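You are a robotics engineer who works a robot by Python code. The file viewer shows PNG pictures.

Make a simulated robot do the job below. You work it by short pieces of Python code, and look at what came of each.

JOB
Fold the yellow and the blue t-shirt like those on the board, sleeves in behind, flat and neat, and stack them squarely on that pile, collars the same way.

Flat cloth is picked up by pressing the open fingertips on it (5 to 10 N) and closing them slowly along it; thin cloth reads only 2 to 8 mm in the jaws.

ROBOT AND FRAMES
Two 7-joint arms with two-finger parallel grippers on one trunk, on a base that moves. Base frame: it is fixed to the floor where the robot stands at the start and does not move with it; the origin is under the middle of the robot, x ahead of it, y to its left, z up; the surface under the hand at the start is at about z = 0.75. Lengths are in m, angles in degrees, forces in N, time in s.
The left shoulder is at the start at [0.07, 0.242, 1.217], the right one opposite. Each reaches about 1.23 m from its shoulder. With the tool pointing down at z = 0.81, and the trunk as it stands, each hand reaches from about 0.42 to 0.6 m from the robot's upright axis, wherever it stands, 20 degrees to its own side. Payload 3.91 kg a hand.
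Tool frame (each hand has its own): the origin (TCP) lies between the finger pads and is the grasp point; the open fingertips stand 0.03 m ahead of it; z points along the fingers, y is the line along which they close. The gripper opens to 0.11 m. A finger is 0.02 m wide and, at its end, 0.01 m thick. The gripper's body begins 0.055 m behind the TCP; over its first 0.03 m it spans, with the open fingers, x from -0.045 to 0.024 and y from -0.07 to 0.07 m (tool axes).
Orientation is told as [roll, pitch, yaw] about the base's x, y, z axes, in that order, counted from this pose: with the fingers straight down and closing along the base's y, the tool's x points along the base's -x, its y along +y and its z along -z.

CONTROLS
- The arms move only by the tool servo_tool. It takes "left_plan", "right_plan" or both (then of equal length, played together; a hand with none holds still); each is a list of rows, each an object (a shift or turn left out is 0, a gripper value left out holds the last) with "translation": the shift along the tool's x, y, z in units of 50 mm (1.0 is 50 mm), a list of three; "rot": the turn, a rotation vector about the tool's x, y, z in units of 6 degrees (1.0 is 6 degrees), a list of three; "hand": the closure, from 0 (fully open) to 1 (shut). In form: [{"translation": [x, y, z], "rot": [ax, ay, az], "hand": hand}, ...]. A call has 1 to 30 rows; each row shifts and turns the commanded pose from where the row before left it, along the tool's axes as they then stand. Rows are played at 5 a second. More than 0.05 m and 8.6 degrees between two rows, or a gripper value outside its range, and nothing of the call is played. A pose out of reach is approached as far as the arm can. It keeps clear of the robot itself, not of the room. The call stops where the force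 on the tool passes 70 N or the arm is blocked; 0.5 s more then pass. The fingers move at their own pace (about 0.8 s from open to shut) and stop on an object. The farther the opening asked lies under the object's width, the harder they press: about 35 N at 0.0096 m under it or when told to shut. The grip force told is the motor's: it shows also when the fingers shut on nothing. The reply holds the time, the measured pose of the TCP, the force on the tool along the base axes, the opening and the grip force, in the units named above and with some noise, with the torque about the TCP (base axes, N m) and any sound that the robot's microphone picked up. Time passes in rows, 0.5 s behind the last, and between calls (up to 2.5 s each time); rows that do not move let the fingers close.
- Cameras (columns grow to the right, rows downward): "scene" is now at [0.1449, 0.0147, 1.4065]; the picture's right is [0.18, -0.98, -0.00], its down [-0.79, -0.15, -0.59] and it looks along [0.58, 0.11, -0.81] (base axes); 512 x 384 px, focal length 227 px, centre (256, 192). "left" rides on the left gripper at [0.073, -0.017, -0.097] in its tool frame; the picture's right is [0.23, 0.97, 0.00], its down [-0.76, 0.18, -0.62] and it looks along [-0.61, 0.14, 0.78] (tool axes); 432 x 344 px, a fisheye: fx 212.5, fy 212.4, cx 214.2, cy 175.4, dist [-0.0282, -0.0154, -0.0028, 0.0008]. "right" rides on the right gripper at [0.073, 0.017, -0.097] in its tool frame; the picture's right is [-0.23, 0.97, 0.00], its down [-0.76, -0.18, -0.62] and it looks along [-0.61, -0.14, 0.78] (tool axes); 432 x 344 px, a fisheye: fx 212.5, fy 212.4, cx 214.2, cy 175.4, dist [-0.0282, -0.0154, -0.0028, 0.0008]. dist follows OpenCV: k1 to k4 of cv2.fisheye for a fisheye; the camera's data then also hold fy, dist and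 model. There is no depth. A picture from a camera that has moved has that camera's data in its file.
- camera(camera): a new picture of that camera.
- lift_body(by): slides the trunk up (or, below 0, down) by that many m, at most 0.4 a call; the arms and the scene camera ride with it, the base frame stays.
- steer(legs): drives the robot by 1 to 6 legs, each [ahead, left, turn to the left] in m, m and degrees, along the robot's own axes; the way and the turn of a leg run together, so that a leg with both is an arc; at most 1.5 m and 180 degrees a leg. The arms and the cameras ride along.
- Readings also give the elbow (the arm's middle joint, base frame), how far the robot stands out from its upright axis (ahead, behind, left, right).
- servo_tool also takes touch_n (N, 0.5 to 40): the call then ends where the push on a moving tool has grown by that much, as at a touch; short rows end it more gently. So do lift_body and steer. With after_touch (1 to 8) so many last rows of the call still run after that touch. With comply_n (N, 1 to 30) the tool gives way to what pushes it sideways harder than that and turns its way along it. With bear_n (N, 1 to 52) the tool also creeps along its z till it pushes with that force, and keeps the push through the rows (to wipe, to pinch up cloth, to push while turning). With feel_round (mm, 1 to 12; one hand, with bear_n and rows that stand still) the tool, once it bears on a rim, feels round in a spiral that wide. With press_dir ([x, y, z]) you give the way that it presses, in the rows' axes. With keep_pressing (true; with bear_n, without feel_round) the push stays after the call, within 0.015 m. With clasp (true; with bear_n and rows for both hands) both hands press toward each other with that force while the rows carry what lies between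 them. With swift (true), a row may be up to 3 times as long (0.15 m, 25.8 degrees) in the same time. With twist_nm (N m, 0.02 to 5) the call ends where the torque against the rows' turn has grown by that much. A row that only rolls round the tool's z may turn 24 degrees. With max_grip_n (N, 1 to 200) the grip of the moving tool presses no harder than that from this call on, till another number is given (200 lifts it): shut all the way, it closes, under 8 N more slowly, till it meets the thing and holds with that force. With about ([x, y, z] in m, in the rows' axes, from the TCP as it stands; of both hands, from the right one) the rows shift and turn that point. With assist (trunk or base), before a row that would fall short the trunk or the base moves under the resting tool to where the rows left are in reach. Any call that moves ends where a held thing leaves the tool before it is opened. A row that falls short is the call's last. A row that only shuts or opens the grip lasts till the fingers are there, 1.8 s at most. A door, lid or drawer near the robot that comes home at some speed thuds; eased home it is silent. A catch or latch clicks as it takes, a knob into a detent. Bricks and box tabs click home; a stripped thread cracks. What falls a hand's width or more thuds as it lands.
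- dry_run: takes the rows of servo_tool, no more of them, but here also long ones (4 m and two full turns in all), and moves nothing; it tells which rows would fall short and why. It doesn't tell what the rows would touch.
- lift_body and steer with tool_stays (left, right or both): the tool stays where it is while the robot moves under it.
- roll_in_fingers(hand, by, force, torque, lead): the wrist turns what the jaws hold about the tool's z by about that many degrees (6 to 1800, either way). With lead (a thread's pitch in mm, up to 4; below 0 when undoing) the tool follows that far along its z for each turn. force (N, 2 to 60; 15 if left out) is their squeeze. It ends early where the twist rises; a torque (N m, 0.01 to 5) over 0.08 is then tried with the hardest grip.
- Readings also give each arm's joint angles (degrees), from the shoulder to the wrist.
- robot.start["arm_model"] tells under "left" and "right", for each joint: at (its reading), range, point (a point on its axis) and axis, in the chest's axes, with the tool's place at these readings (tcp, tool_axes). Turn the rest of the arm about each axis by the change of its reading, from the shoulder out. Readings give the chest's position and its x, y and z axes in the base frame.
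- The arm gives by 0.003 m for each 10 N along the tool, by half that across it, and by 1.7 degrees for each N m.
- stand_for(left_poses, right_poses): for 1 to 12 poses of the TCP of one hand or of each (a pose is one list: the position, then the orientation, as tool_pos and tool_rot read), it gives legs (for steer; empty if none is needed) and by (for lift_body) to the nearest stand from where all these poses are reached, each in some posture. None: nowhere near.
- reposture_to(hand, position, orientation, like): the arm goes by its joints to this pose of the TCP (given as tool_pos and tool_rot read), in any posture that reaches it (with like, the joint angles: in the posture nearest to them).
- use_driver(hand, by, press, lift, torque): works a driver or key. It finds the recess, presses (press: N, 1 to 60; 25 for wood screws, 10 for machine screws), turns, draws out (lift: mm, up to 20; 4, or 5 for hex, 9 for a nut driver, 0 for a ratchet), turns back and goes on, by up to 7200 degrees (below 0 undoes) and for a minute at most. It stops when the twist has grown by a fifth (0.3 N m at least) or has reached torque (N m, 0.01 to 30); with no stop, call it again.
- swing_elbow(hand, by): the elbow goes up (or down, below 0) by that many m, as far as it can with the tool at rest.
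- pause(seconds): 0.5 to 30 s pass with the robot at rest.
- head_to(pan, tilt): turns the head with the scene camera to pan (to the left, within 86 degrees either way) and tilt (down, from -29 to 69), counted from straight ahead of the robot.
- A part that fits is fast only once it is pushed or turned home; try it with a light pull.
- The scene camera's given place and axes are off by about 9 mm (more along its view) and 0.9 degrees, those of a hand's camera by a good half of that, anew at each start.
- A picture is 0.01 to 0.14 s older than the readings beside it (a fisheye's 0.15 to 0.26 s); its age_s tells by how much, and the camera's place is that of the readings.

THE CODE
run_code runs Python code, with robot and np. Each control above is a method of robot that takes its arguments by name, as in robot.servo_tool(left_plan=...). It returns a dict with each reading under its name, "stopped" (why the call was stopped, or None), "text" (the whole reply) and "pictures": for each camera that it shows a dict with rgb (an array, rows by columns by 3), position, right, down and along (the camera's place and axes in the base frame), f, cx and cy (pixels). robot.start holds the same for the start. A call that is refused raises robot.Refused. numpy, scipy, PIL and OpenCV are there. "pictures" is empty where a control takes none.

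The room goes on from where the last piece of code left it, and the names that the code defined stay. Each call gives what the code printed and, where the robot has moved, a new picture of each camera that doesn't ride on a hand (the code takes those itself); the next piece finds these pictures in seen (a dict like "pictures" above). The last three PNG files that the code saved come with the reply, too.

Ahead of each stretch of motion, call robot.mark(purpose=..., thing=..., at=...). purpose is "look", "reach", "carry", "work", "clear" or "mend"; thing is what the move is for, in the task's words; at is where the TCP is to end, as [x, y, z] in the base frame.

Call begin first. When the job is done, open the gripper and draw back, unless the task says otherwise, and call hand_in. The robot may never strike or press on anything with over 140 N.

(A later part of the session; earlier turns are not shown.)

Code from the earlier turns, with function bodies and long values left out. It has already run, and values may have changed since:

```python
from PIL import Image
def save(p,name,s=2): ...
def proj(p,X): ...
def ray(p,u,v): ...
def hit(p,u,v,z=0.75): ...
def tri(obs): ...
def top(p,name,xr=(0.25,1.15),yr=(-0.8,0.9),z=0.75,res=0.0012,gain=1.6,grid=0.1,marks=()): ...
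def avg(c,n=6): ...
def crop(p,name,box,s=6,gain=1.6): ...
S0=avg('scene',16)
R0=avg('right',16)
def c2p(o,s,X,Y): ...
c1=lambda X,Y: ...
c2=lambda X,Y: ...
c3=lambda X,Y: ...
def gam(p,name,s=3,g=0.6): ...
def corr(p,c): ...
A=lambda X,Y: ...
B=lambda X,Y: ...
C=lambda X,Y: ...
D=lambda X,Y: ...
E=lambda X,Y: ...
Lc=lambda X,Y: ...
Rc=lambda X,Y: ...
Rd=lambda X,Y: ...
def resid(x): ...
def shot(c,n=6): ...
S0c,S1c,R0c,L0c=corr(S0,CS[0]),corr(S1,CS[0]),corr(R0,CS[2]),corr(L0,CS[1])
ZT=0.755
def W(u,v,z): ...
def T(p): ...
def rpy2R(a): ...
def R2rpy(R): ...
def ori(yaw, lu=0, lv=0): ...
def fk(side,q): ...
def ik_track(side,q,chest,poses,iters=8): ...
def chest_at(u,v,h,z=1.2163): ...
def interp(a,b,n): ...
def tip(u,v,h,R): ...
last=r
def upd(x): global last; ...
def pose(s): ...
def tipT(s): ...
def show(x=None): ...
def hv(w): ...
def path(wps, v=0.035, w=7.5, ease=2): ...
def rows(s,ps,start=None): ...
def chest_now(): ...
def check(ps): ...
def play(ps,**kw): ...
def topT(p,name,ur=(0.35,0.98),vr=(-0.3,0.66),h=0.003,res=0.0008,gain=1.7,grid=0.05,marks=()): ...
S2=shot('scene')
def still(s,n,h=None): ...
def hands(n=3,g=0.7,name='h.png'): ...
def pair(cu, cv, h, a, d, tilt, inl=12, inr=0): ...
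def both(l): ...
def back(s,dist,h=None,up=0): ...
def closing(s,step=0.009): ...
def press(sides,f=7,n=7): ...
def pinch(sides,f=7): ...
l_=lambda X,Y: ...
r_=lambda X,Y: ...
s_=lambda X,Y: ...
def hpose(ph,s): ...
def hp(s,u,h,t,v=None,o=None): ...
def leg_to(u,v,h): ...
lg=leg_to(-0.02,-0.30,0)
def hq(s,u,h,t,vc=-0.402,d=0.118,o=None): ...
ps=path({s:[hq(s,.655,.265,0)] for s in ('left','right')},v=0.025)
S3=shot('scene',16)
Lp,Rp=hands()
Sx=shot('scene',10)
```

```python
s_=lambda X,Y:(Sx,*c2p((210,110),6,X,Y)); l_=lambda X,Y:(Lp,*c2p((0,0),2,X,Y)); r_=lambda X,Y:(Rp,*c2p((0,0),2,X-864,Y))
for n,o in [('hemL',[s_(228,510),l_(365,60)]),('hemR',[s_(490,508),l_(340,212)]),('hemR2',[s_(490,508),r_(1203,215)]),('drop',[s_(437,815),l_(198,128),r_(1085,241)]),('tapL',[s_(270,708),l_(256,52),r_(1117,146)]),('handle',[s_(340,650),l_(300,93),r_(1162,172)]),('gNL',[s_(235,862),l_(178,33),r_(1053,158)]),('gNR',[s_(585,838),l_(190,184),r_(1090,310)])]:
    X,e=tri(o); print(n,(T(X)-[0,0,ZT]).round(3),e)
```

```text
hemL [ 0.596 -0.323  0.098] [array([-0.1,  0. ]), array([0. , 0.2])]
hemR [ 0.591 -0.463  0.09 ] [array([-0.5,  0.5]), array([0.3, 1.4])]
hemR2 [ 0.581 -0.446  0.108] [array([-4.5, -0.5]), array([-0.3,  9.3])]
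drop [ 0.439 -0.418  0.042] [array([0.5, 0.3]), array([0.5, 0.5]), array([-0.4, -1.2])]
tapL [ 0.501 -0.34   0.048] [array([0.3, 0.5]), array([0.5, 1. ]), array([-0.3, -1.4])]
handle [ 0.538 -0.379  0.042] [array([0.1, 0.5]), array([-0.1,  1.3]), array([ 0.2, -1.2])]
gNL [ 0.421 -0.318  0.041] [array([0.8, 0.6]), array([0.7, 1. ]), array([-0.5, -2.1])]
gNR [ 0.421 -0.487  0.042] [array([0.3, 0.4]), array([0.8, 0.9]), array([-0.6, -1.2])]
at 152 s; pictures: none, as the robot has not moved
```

```python
wl=[(.682,.226,0),(.66,.207,-3),(.605,.196,-8),(.56,.177,-12),(.503,.132,-18),(.465,.093,-22),(.441,.064,-25)]
ps=path({s:[hq(s,*x,vc=-0.403,d=0.117) for x in wl] for s in ('left','right')},v=0.017); check(ps)
play(ps); show(); Lp,Rp=hands()
Sx=shot('scene',10); crop(Sx,'c3.png',(210,170,350,295),7,2.0)
```

```text
left 24 rows; elbow min [0.52 0.15 1.18] max [0.55 0.2  1.32] q [  87.   27. -120.  140.   31.  -70.   35.] err 0.0001
right 24 rows; elbow min [ 0.29 -1.01  1.1 ] max [ 0.41 -0.95  1.21] q [  65.   64. -100.  144. -146.   60.   -3.] err 0.0229
right hand would fall short: row 19, 20, 21, 22, 23 (row 19: joint 4 at its end (1 is at the shoulder); short by 0.005 m and 0.0 degrees; the last pose is in reach with the trunk moved by 0.05 m; with assist the robot looks for a place from which the rows are in reach)
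t 157.1 stopped None base [-0.055, -0.2955, -7.1] chest z 1.2172
  left tip [ 0.4816 -0.3434  0.1121] rot [20.7, -16.8, -103.3] F [0.3, -1.6, -0.3] w 0.0073 gf 20.9 elbowT [0.54 0.18 1.23] q [94, 30, -116, 139, 46, -64, 29]
  right tip [ 0.487  -0.4611  0.1131] rot [20.6, 16.8, -90.8] F [0.5, 1.2, 0.5] w 0.0063 gf 23.8 elbowT [ 0.31 -1.01  1.14] q [75, 64, -98, 145, -130, 63, -5]
  >> ['right hand out of reach, approached as far as the arm can: row 19 (row 19: joint 4 at its end (1 is at the shoulder); short by 0.005 m and 0.0 degrees)', "left joints allow a turn about the tool's z of: [240.0, -210.0]", "right joints allow a turn about the tool's z of: [190.0, -190.0]"]
at 157 s; pictures: scene, h.png, c3.png
```

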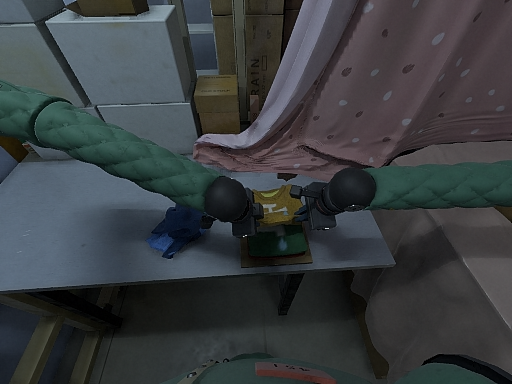

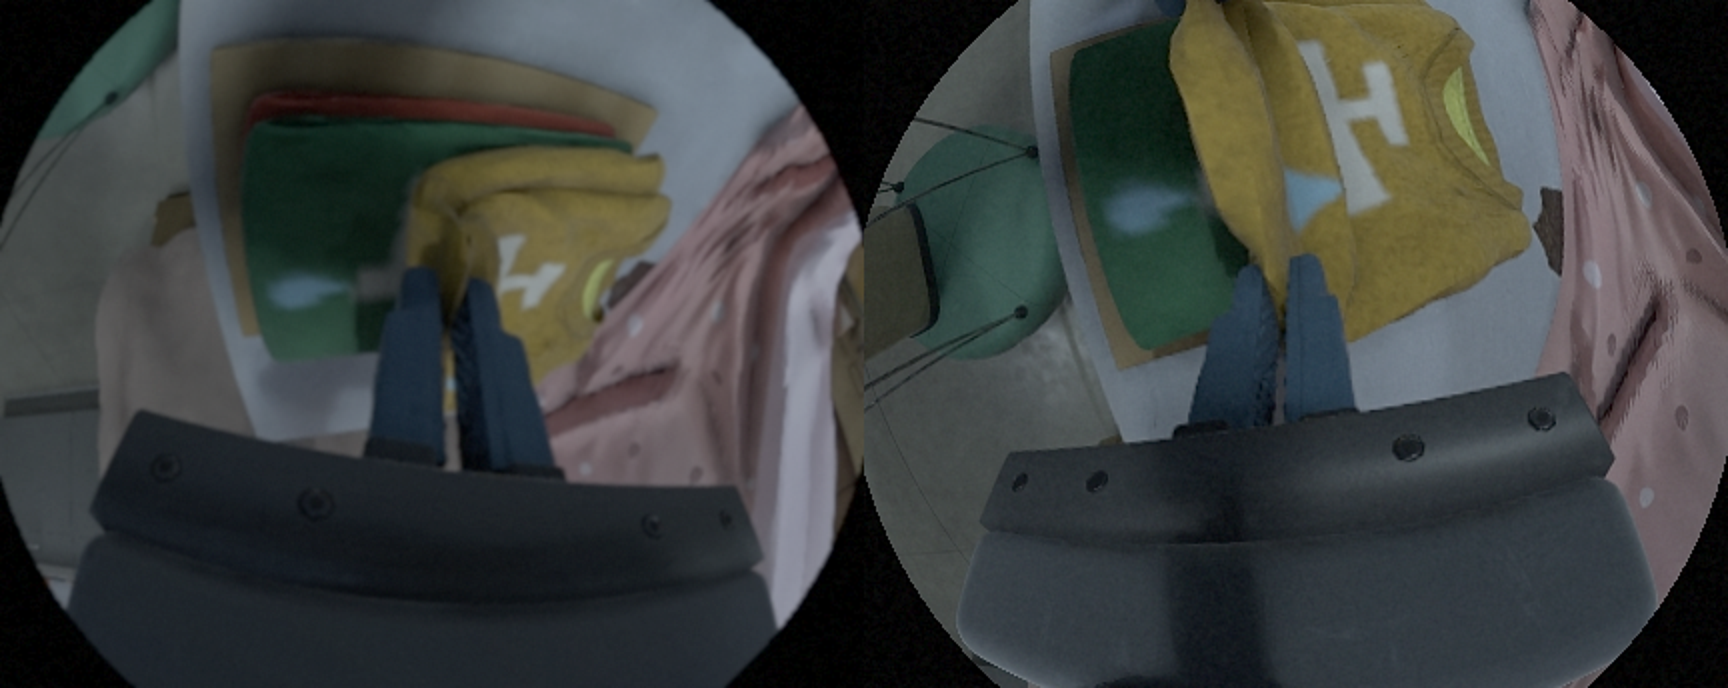

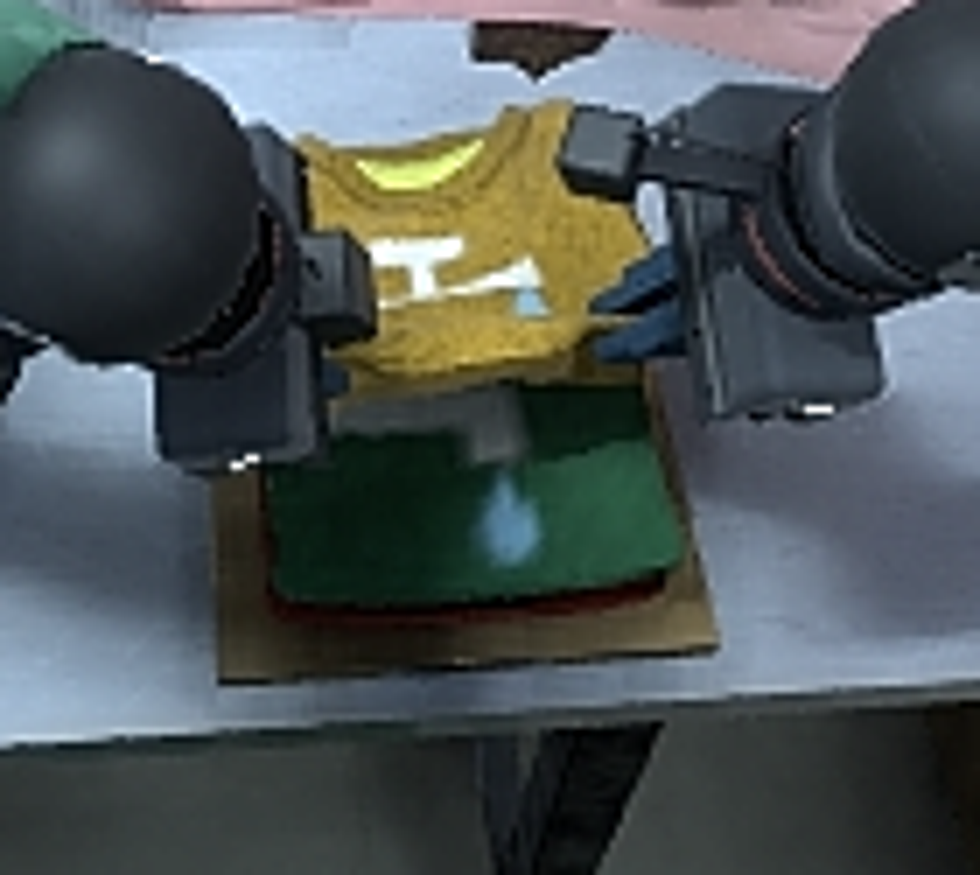

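```python
_check=check
def check(ps):
    for s,o in ps.items():
        t=ik_track(s,last[s+'_joint angles'],chest_now(),[(a,b) for a,b,_ in o]); E=np.array([T(x[1]) for x in t])
        print(s,len(o),'rows; elbow min',E.min(0).round(2),'max',E.max(0).round(2),'q',t[-1][0].round(0),'err',round(max(x[2] for x in t),4))
    k=int(np.ceil(len(o)/30)); rw={s+'_plan':rows(s,o[::-1][::k][::-1]) for s,o in ps.items()}
    tx=robot.dry_run(**rw)['text']; print(tx); return tx.startswith('every row is in reach')
def go(ps,**kw):
    assert check(ps),'not played'
    x=play(ps,**kw); show(); return x
upd(robot.lift_body(by=0.13,tool_stays='both')); show()
wl=[(.464,.092,-22),(.443,.066,-25)]
go(path({s:[hq(s,*x,vc=-0.402,d=0.117) for x in wl] for s in ('left','right')},v=0.012,ease=1)); Lp,Rp=hands()
Sx=shot('scene',10); crop(Sx,'c3.png',(210,190,350,315),7,2.0)
a=topT(Lp,None,(0.37,0.70),(-0.54,-0.27),h=0.06,res=0.0005,grid=0.025);b=topT(Rp,None,(0.37,0.70),(-0.54,-0.27),h=0.06,res=0.0005,grid=0.025);c=topT(Sx,None,(0.37,0.70),(-0.54,-0.27),h=0.06,res=0.0005,grid=0.025); Image.fromarray(np.hstack([a,b,c])).save('t2.png')
```

```text
t 159.6 stopped None base [-0.055, -0.2955, -7.1] chest z 1.3438
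  left tip [ 0.4817 -0.3436  0.1116] rot [20.7, -16.8, -103.3] F [0.3, -1.3, -0.4] w 0.0073 gf 20.7 elbowT [0.54 0.17 1.26] q [83, 28, -122, 131, 32, -62, 30]
  right tip [ 0.4867 -0.4604  0.1135] rot [20.6, 16.8, -90.8] F [0.5, 0.5, 0.3] w 0.0063 gf 24.4 elbowT [ 0.31 -1.    1.21] q [65, 61, -104, 137, -145, 57, -3]
left 7 rows; elbow min [0.53 0.15 1.2 ] max [0.54 0.16 1.26] q [  76.   26. -125.  131.   19.  -67.   34.] err 0.0001
right 7 rows; elbow min [ 0.29 -1.    1.17] max [ 0.31 -1.    1.21] q [  56.   60. -105.  137. -162.   56.    3.] err 0.0001
every row is in reach
t 161.4 stopped None base [-0.0549, -0.2955, -7.1] chest z 1.3465
  left tip [ 0.4425 -0.3436  0.0668] rot [26.2, -16.7, -104.9] F [0.1, -1.3, 0.0] w 0.0073 gf 20.7 elbowT [0.53 0.16 1.2 ] q [75, 27, -125, 132, 18, -68, 34]
  right tip [ 0.4437 -0.4607  0.066 ] rot [26.2, 16.3, -89.0] F [0.8, 0.6, 0.9] w 0.0063 gf 23.7 elbowT [ 0.28 -1.    1.17] q [55, 61, -105, 138, -164, 56, 3]
  >> ["left joints allow a turn about the tool's z of: [240.0, -240.0]", "right joints allow a turn about the tool's z of: [260.0, -170.0]"]
at 162 s; pictures: scene, h.png, c3.png, t2.png
```

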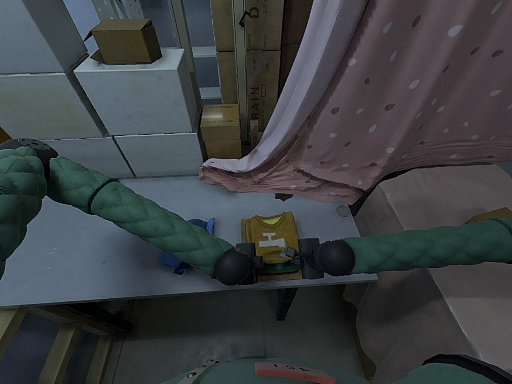

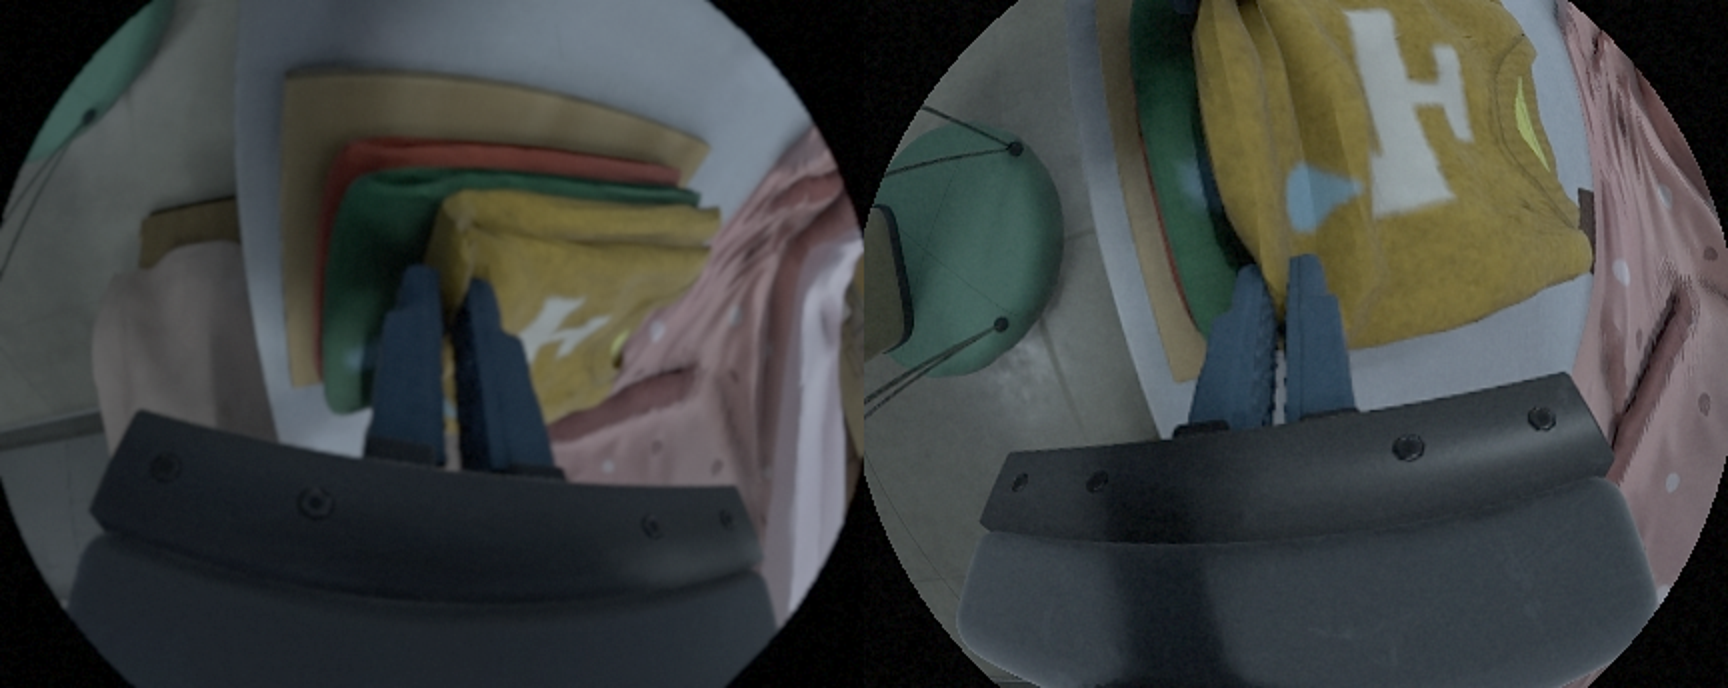

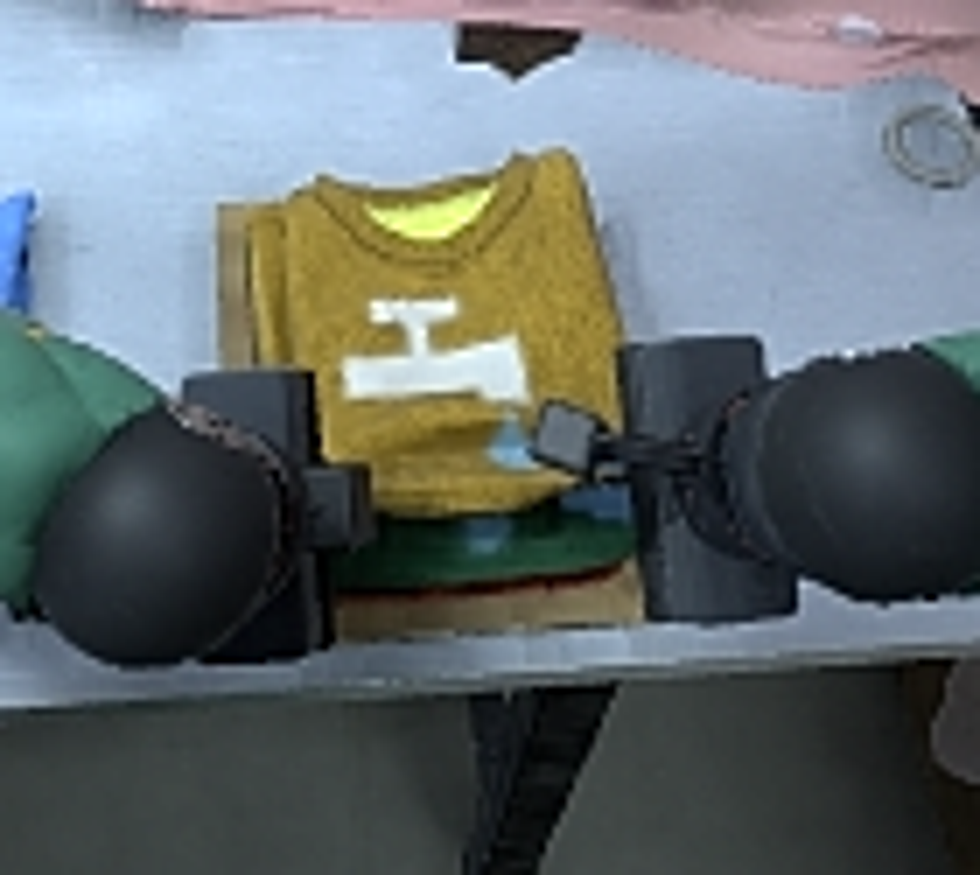

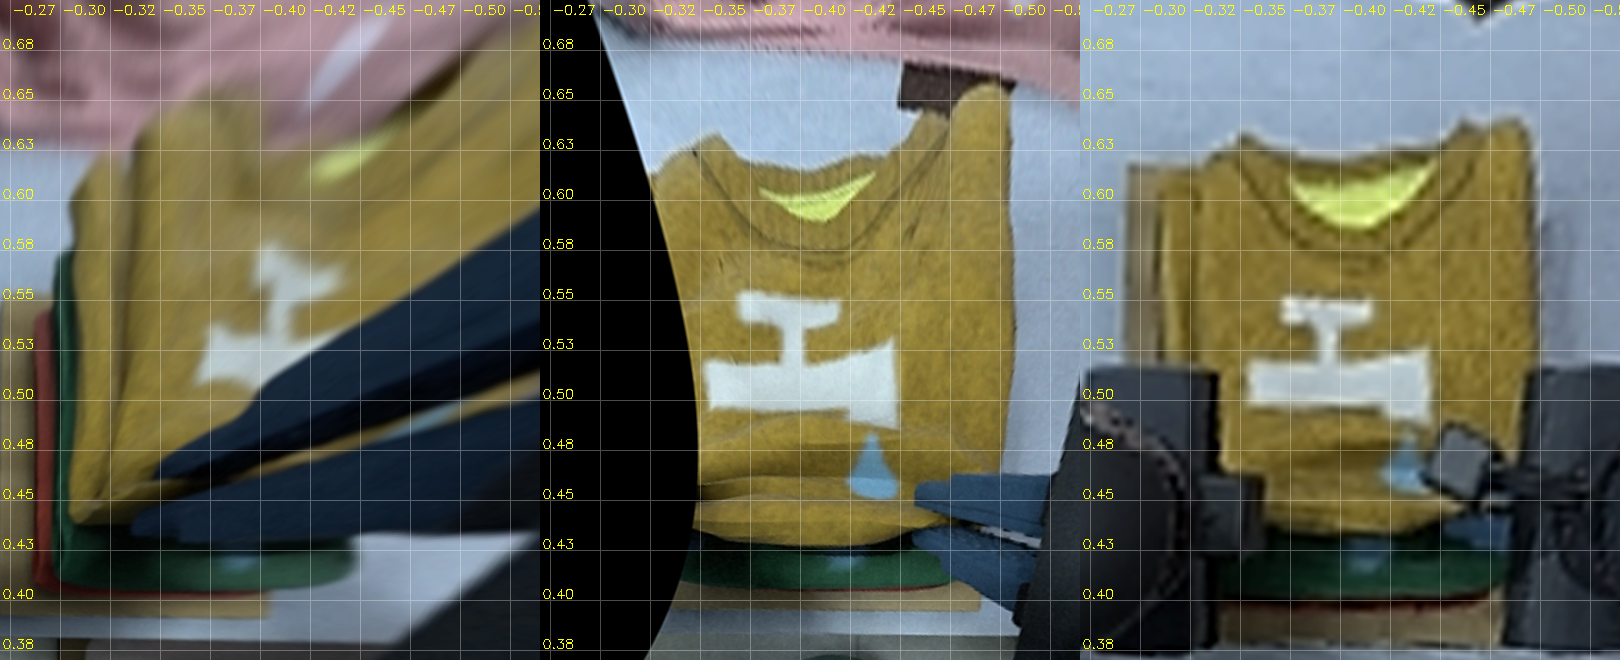

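```python
o=hv(0.032)
robot.mark(purpose='clear',thing='the yellow t-shirt on the pile',at=hq('left',.40,.15,8)[0].tolist())
play({s:[hq(s,.443,.069,-25,d=.117,o=o)]*2 for s in ('left','right')})
wl=[(.441,.069,-8),(.432,.068,6),(.408,.066,10),(.385,.064,10),(.385,.10,10)]
ps=path({s:[hq(s,*x,d=0.117) for x in wl]+[hq(s,.43,.16,5,d=.20)] for s in ('left','right')},v=[.01,.01,.011,.011,.02,.03])
go(ps); Lp,Rp=hands()
def pileviews(h=0.06):
    global Sx
    Sx=shot('scene',12); crop(Sx,'c3.png',(210,190,350,315),7,2.0)
    Image.fromarray(np.hstack([topT(p,None,(0.37,0.70),(-0.54,-0.27),h=h,res=0.0005,grid=0.025) for p in (Lp,Rp,Sx)])).save('t2.png')
pileviews()
```

```text
left 15 rows; elbow min [0.52 0.15 1.21] max [0.54 0.21 1.35] q [  93.   33. -124.  132.   69.  -46.   14.] err 0.0002
right 15 rows; elbow min [ 0.29 -1.02  1.18] max [ 0.34 -0.98  1.27] q [  75.   65. -106.  136. -106.   59.  -19.] err 0.0002
every row is in reach
t 167.0 stopped None base [-0.0549, -0.2955, -7.1] chest z 1.3478
  left tip [ 0.4296 -0.3024  0.1608] rot [-5.0, -17.8, -95.3] F [0.4, 0.4, -0.2] w 0.032 gf 0.1 elbowT [0.52 0.21 1.34] q [92, 33, -124, 134, 67, -47, 16]
  right tip [ 0.4301 -0.5013  0.1597] rot [-5.6, 17.7, -98.8] F [0.1, 0.0, 0.2] w 0.0323 gf 0.0 elbowT [ 0.29 -1.02  1.27] q [74, 66, -105, 137, -107, 60, -18]
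  >> ["left joints allow a turn about the tool's z of: [210.0, -170.0]", "right joints allow a turn about the tool's z of: [190.0, -150.0]"]
at 167 s; pictures: scene, h.png, c3.png, t2.png
```

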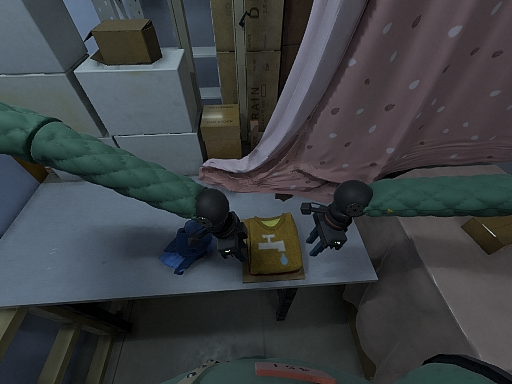

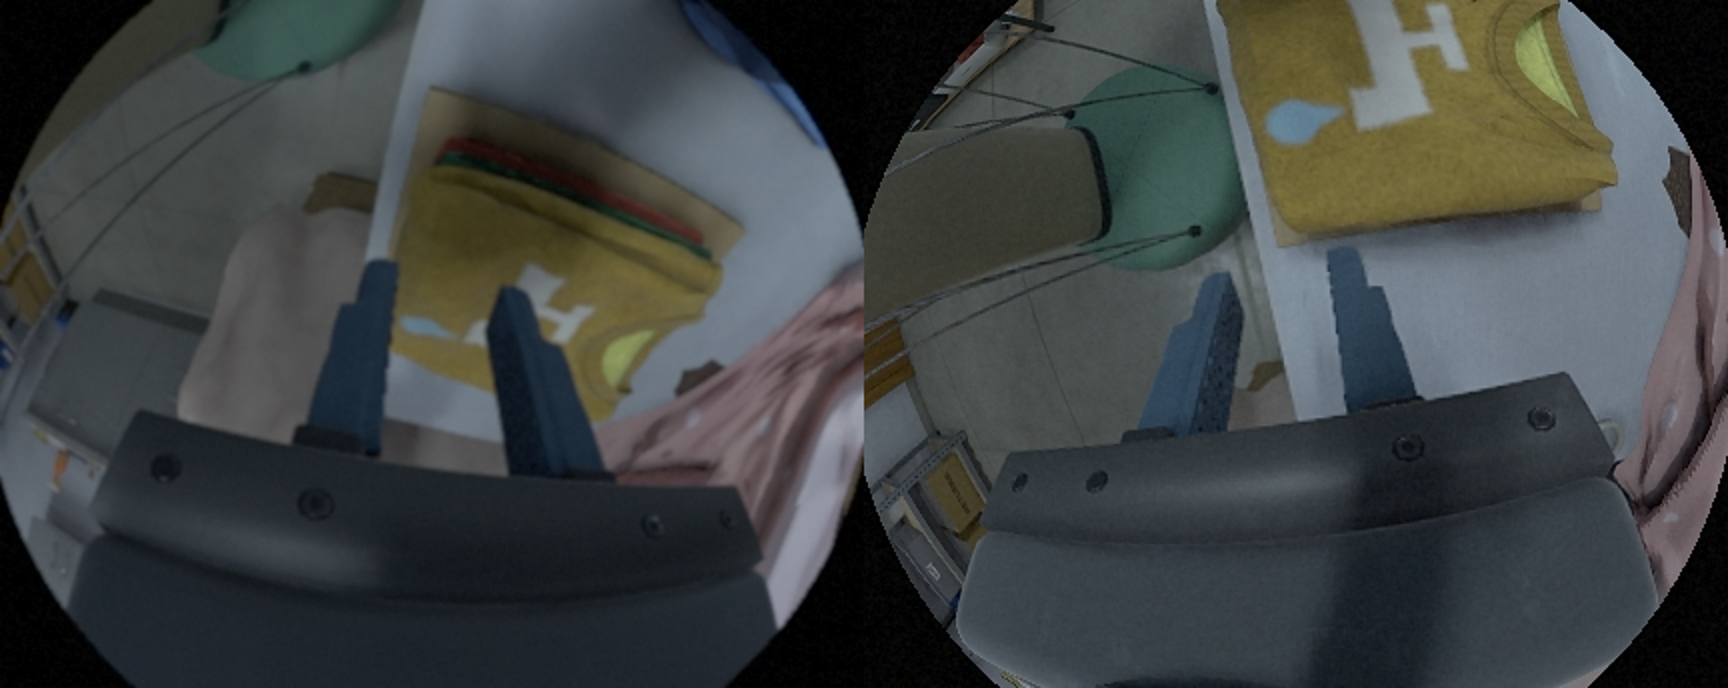

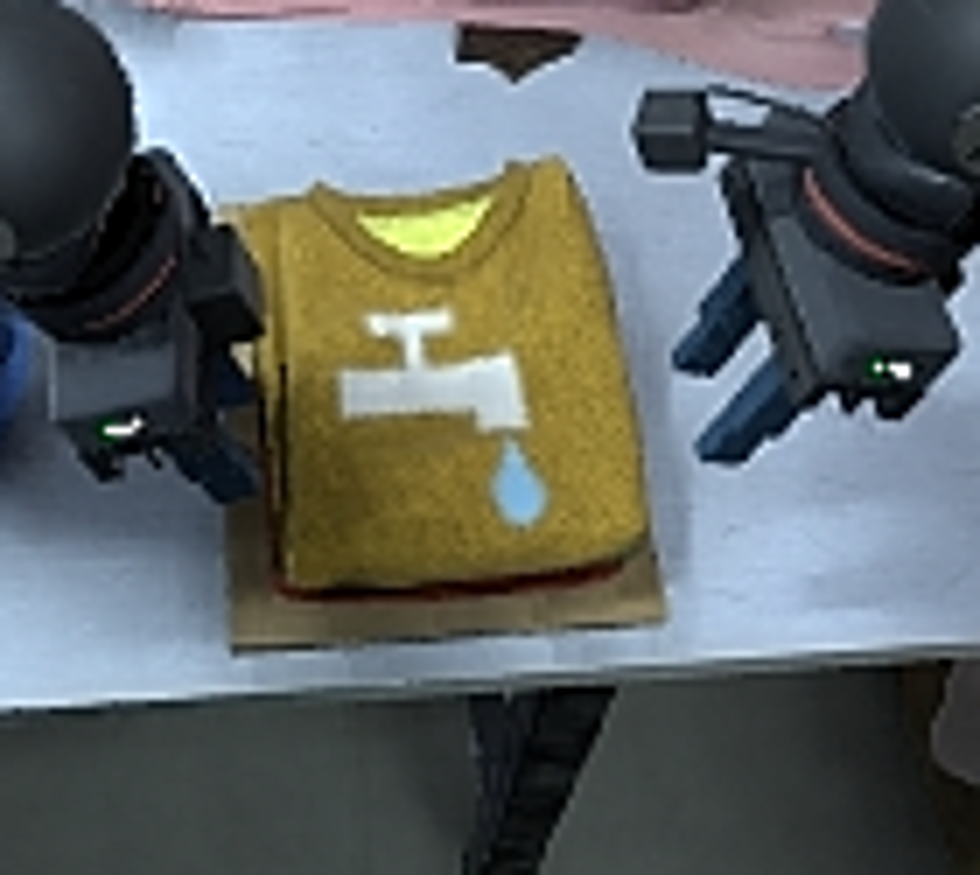

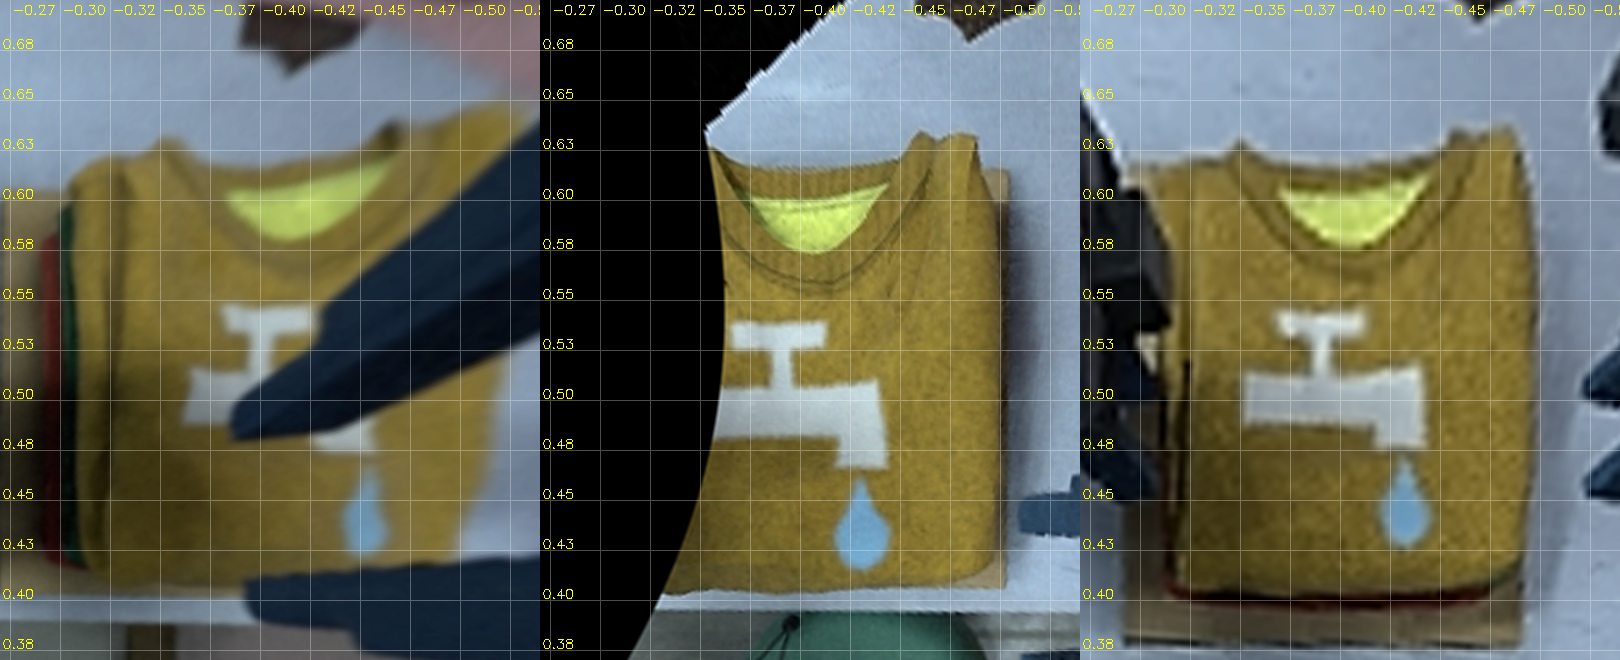

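```python
s_=lambda X,Y:(Sx,*c2p((210,190),7,X,Y)); l_=lambda X,Y:(Lp,*c2p((0,0),2,X,Y)); r_=lambda X,Y:(Rp,*c2p((0,0),2,X-864,Y))
for n,o in [('drop',[s_(519,492),l_(421,327),r_(1295,122)]),('spout',[s_(527,427),r_(1359,130)]),('tapTR',[s_(514,357),r_(1431,113)]),('handleR',[s_(452,322),l_(556,339),r_(1458,69)]),('handleL',[s_(367,324),l_(583,308),r_(1440,3)]),('colR',[s_(513,162),l_(628,390),r_(1610,140)]),('shR',[s_(560,157),r_(1616,180)]),('colL',[s_(318,184),l_(701,320)]),('neck',[s_(425,259),l_(606,362),r_(1516,50)]),('tapL',[s_(341,372),l_(558,278)])]:
    X,e=tri(o); print(n,(T(X)-[0,0,ZT]).round(3),e)
crop(S2,'c1.png',(265,245,370,330),10,3.0); crop(S0,'c2.png',(290,190,380,270),10,3.0); crop(R0,'c3.png',(120,0,260,110),8,2.6)
```

```text
drop [ 0.436 -0.432  0.076] [array([0.7, 0.1]), array([-0.6, -0.4]), array([ 1. , -2.1])]
spout [ 0.468 -0.442  0.072] [array([0.9, 0.5]), array([ 1.2, -2.7])]
tapTR [ 0.508 -0.44   0.07 ] [array([0.2, 0.2]), array([ 0.4, -0.6])]
handleR [ 0.532 -0.413  0.069] [array([0.5, 0. ]), array([-0.5, -0.7]), array([ 0.7, -1.5])]
handleL [ 0.531 -0.37   0.074] [array([ 0.6, -0.1]), array([ 0.3, -0.8]), array([-0.4, -1.1])]
colR [ 0.631 -0.458  0.064] [array([-0. ,  0.2]), array([0. , 0.1]), array([0.5, 0.1])]
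shR [ 0.63  -0.485  0.065] [array([0. , 0.4]), array([1.1, 0.1])]
colL [ 0.623 -0.349  0.067] [array([-0. , -0.1]), array([-0.2, -0.1])]
neck [ 0.566 -0.404  0.082] [array([ 0.8, -1. ]), array([-1.7, -2.3]), array([-0.2, -2.3])]
tapL [ 0.504 -0.352  0.077] [array([0. , 0.1]), array([0.1, 0.1])]
at 167 s; pictures: c1.png, c2.png, c3.png
```

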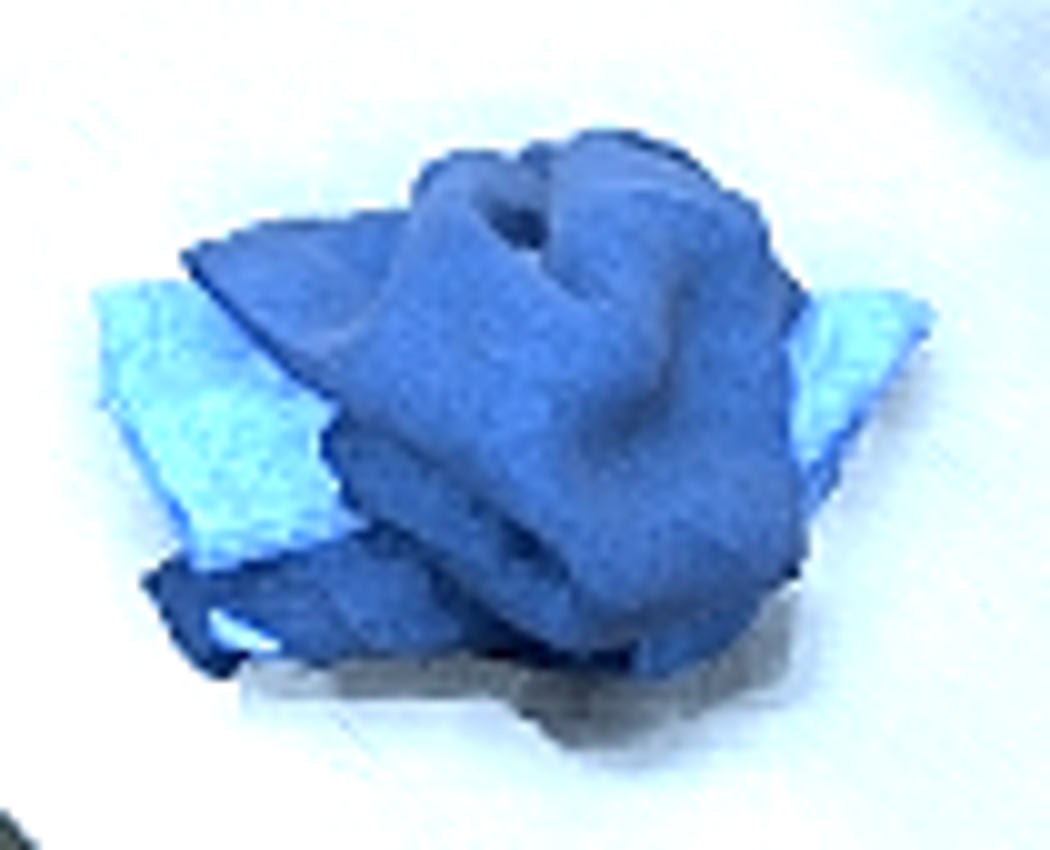

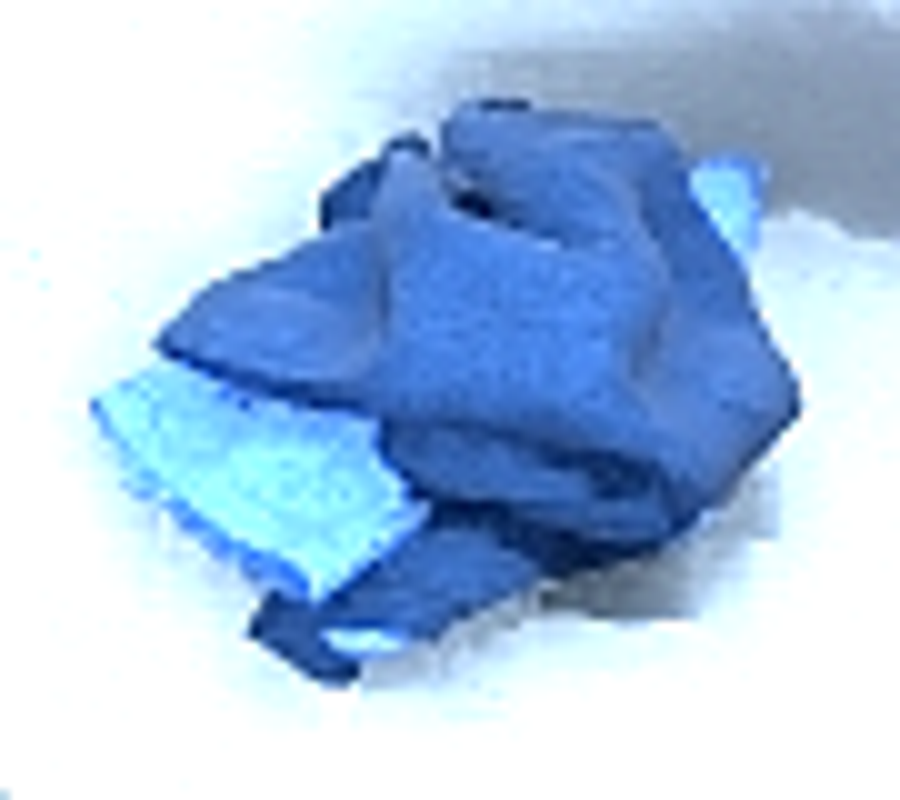

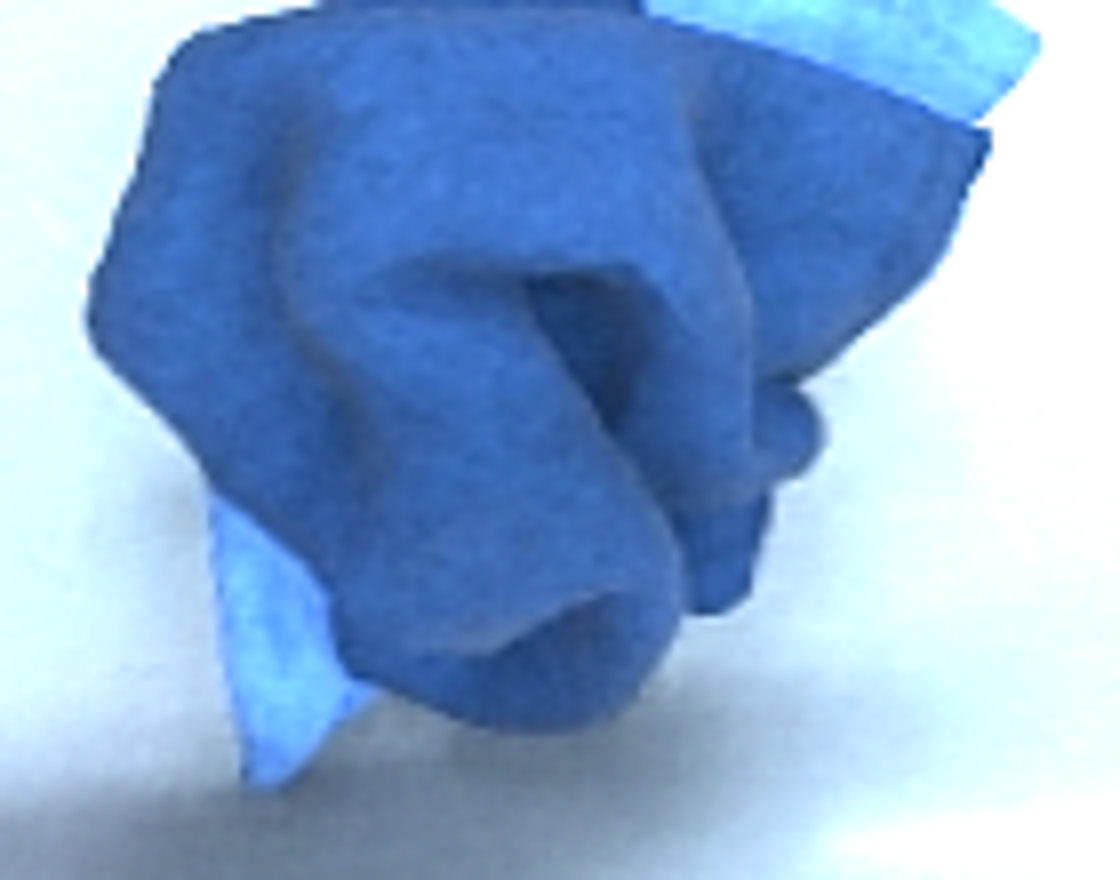

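```python
a=lambda X,Y:(S2,*c2p((265,245),10,X,Y)); b=lambda X,Y:(S0c,*c2p((290,190),10,X,Y)); c=lambda X,Y:(R0c,*c2p((120,0),8,X,Y))
for n,o in [('hemcorner',[a(183,258),b(157,345),c(990,130)]),('sl1',[a(92,292),b(90,405),c(1042,42)]),('sl2',[a(195,570),b(315,597)]),('fartip',[a(932,315),b(762,160),c(255,788)]),('rightkink',[a(800,570),b(800,400),c(88,320)]),('collar',[a(142,582),b(248,630)]),('seam',[a(330,405),b(378,415),c(645,12)]),('hemkink',[a(270,220),b(215,285),c(935,275)])]:
    X,e=tri(o); print(n,(T(X)-[0,0,ZT]).round(3),e)
```

```text
hemcorner [ 0.534 -0.006  0.01 ] [array([ 0.3, -0. ]), array([0.1, 0.2]), array([ 0.6, -0.1])]
sl1 [0.511 0.009 0.001] [array([0.6, 0.2]), array([0.1, 0.2]), array([ 1.3, -0.1])]
sl2 [ 0.455 -0.064  0.028] [array([ 0.1, -0.5]), array([0.1, 0.4])]
fartip [ 0.67  -0.188  0.007] [array([ 0.3, -0.5]), array([0. , 0.4]), array([ 0.3, -0.3])]
rightkink [ 0.549 -0.187  0.053] [array([ 0. , -0.5]), array([0.4, 0.5]), array([ 0.5, -0.1])]
collar [ 0.452 -0.051  0.   ] [array([ 0. , -0.3]), array([0. , 0.3])]
seam [ 0.507 -0.071  0.05 ] [array([ 0.3, -0.2]), array([0.6, 0.4]), array([ 1.5, -0.1])]
hemkink [ 0.567 -0.019  0.001] [array([0.9, 0.1]), array([-0.3,  0.1]), array([ 0.9, -0.6])]
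at 167 s; pictures: none, as the robot has not moved
```

```python
robot.mark(purpose='reach',thing='the hem corner of the blue t-shirt',at=W(0.555,-0.022,0.785).tolist())
ps=path({'left':[tip(.50,-.14,.17,ori(-55,0,8)),(*tip(.555,-.02,.11,ori(-18)),hv(.04))],'right':[tip(.55,-.38,.19,ori(-90,0,-8)),(*tip(.64,-.22,.16,ori(-90)),hv(.04))]},v=0.035)
go(ps); upd(robot.head_to(pan=20,tilt=50))
Lp=shot('left',10); Rp=shot('right',10); Sx=shot('scene',12)
gam(Lp,'c1.png',3,0.55); gam(Rp,'c2.png',3,0.55)
Image.fromarray(np.hstack([topT(p,None,(0.42,0.72),(-0.24,0.05),h=0.005,res=0.0005,grid=0.025,gain=2.6) for p in (Lp,Rp,Sx)])).save('t2.png')
```

```text
left 13 rows; elbow min [0.38 0.22 1.35] max [0.51 0.37 1.38] q [  95.   55. -129.  122.   72.  -59.   53.] err 0.0001
right 13 rows; elbow min [ 0.3  -1.02  1.25] max [ 0.56 -0.7   1.27] q [  80.   20. -101.  103. -103.   78.   -6.] err 0.0002
every row is in reach
t 171.0 stopped None base [-0.0549, -0.2955, -7.1] chest z 1.3456
  left tip [ 0.5551 -0.0206  0.1096] rot [-0.1, 0.3, -24.9] F [0.5, 0.2, 0.3] w 0.0413 gf 0.1 elbowT [0.37 0.38 1.33] q [92, 57, -125, 124, 70, -62, 54]
  right tip [ 0.641  -0.2203  0.1604] rot [0.0, 0.3, -97.0] F [0.1, -0.2, -0.1] w 0.0383 gf 0.1 elbowT [ 0.56 -0.71  1.25] q [80, 21, -102, 105, -103, 78, -4]
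  >> ["left joints allow a turn about the tool's z of: [230.0, -120.0]", "right joints allow a turn about the tool's z of: [180.0, -160.0]"]
at 172 s; pictures: scene, c1.png, c2.png, t2.png
```

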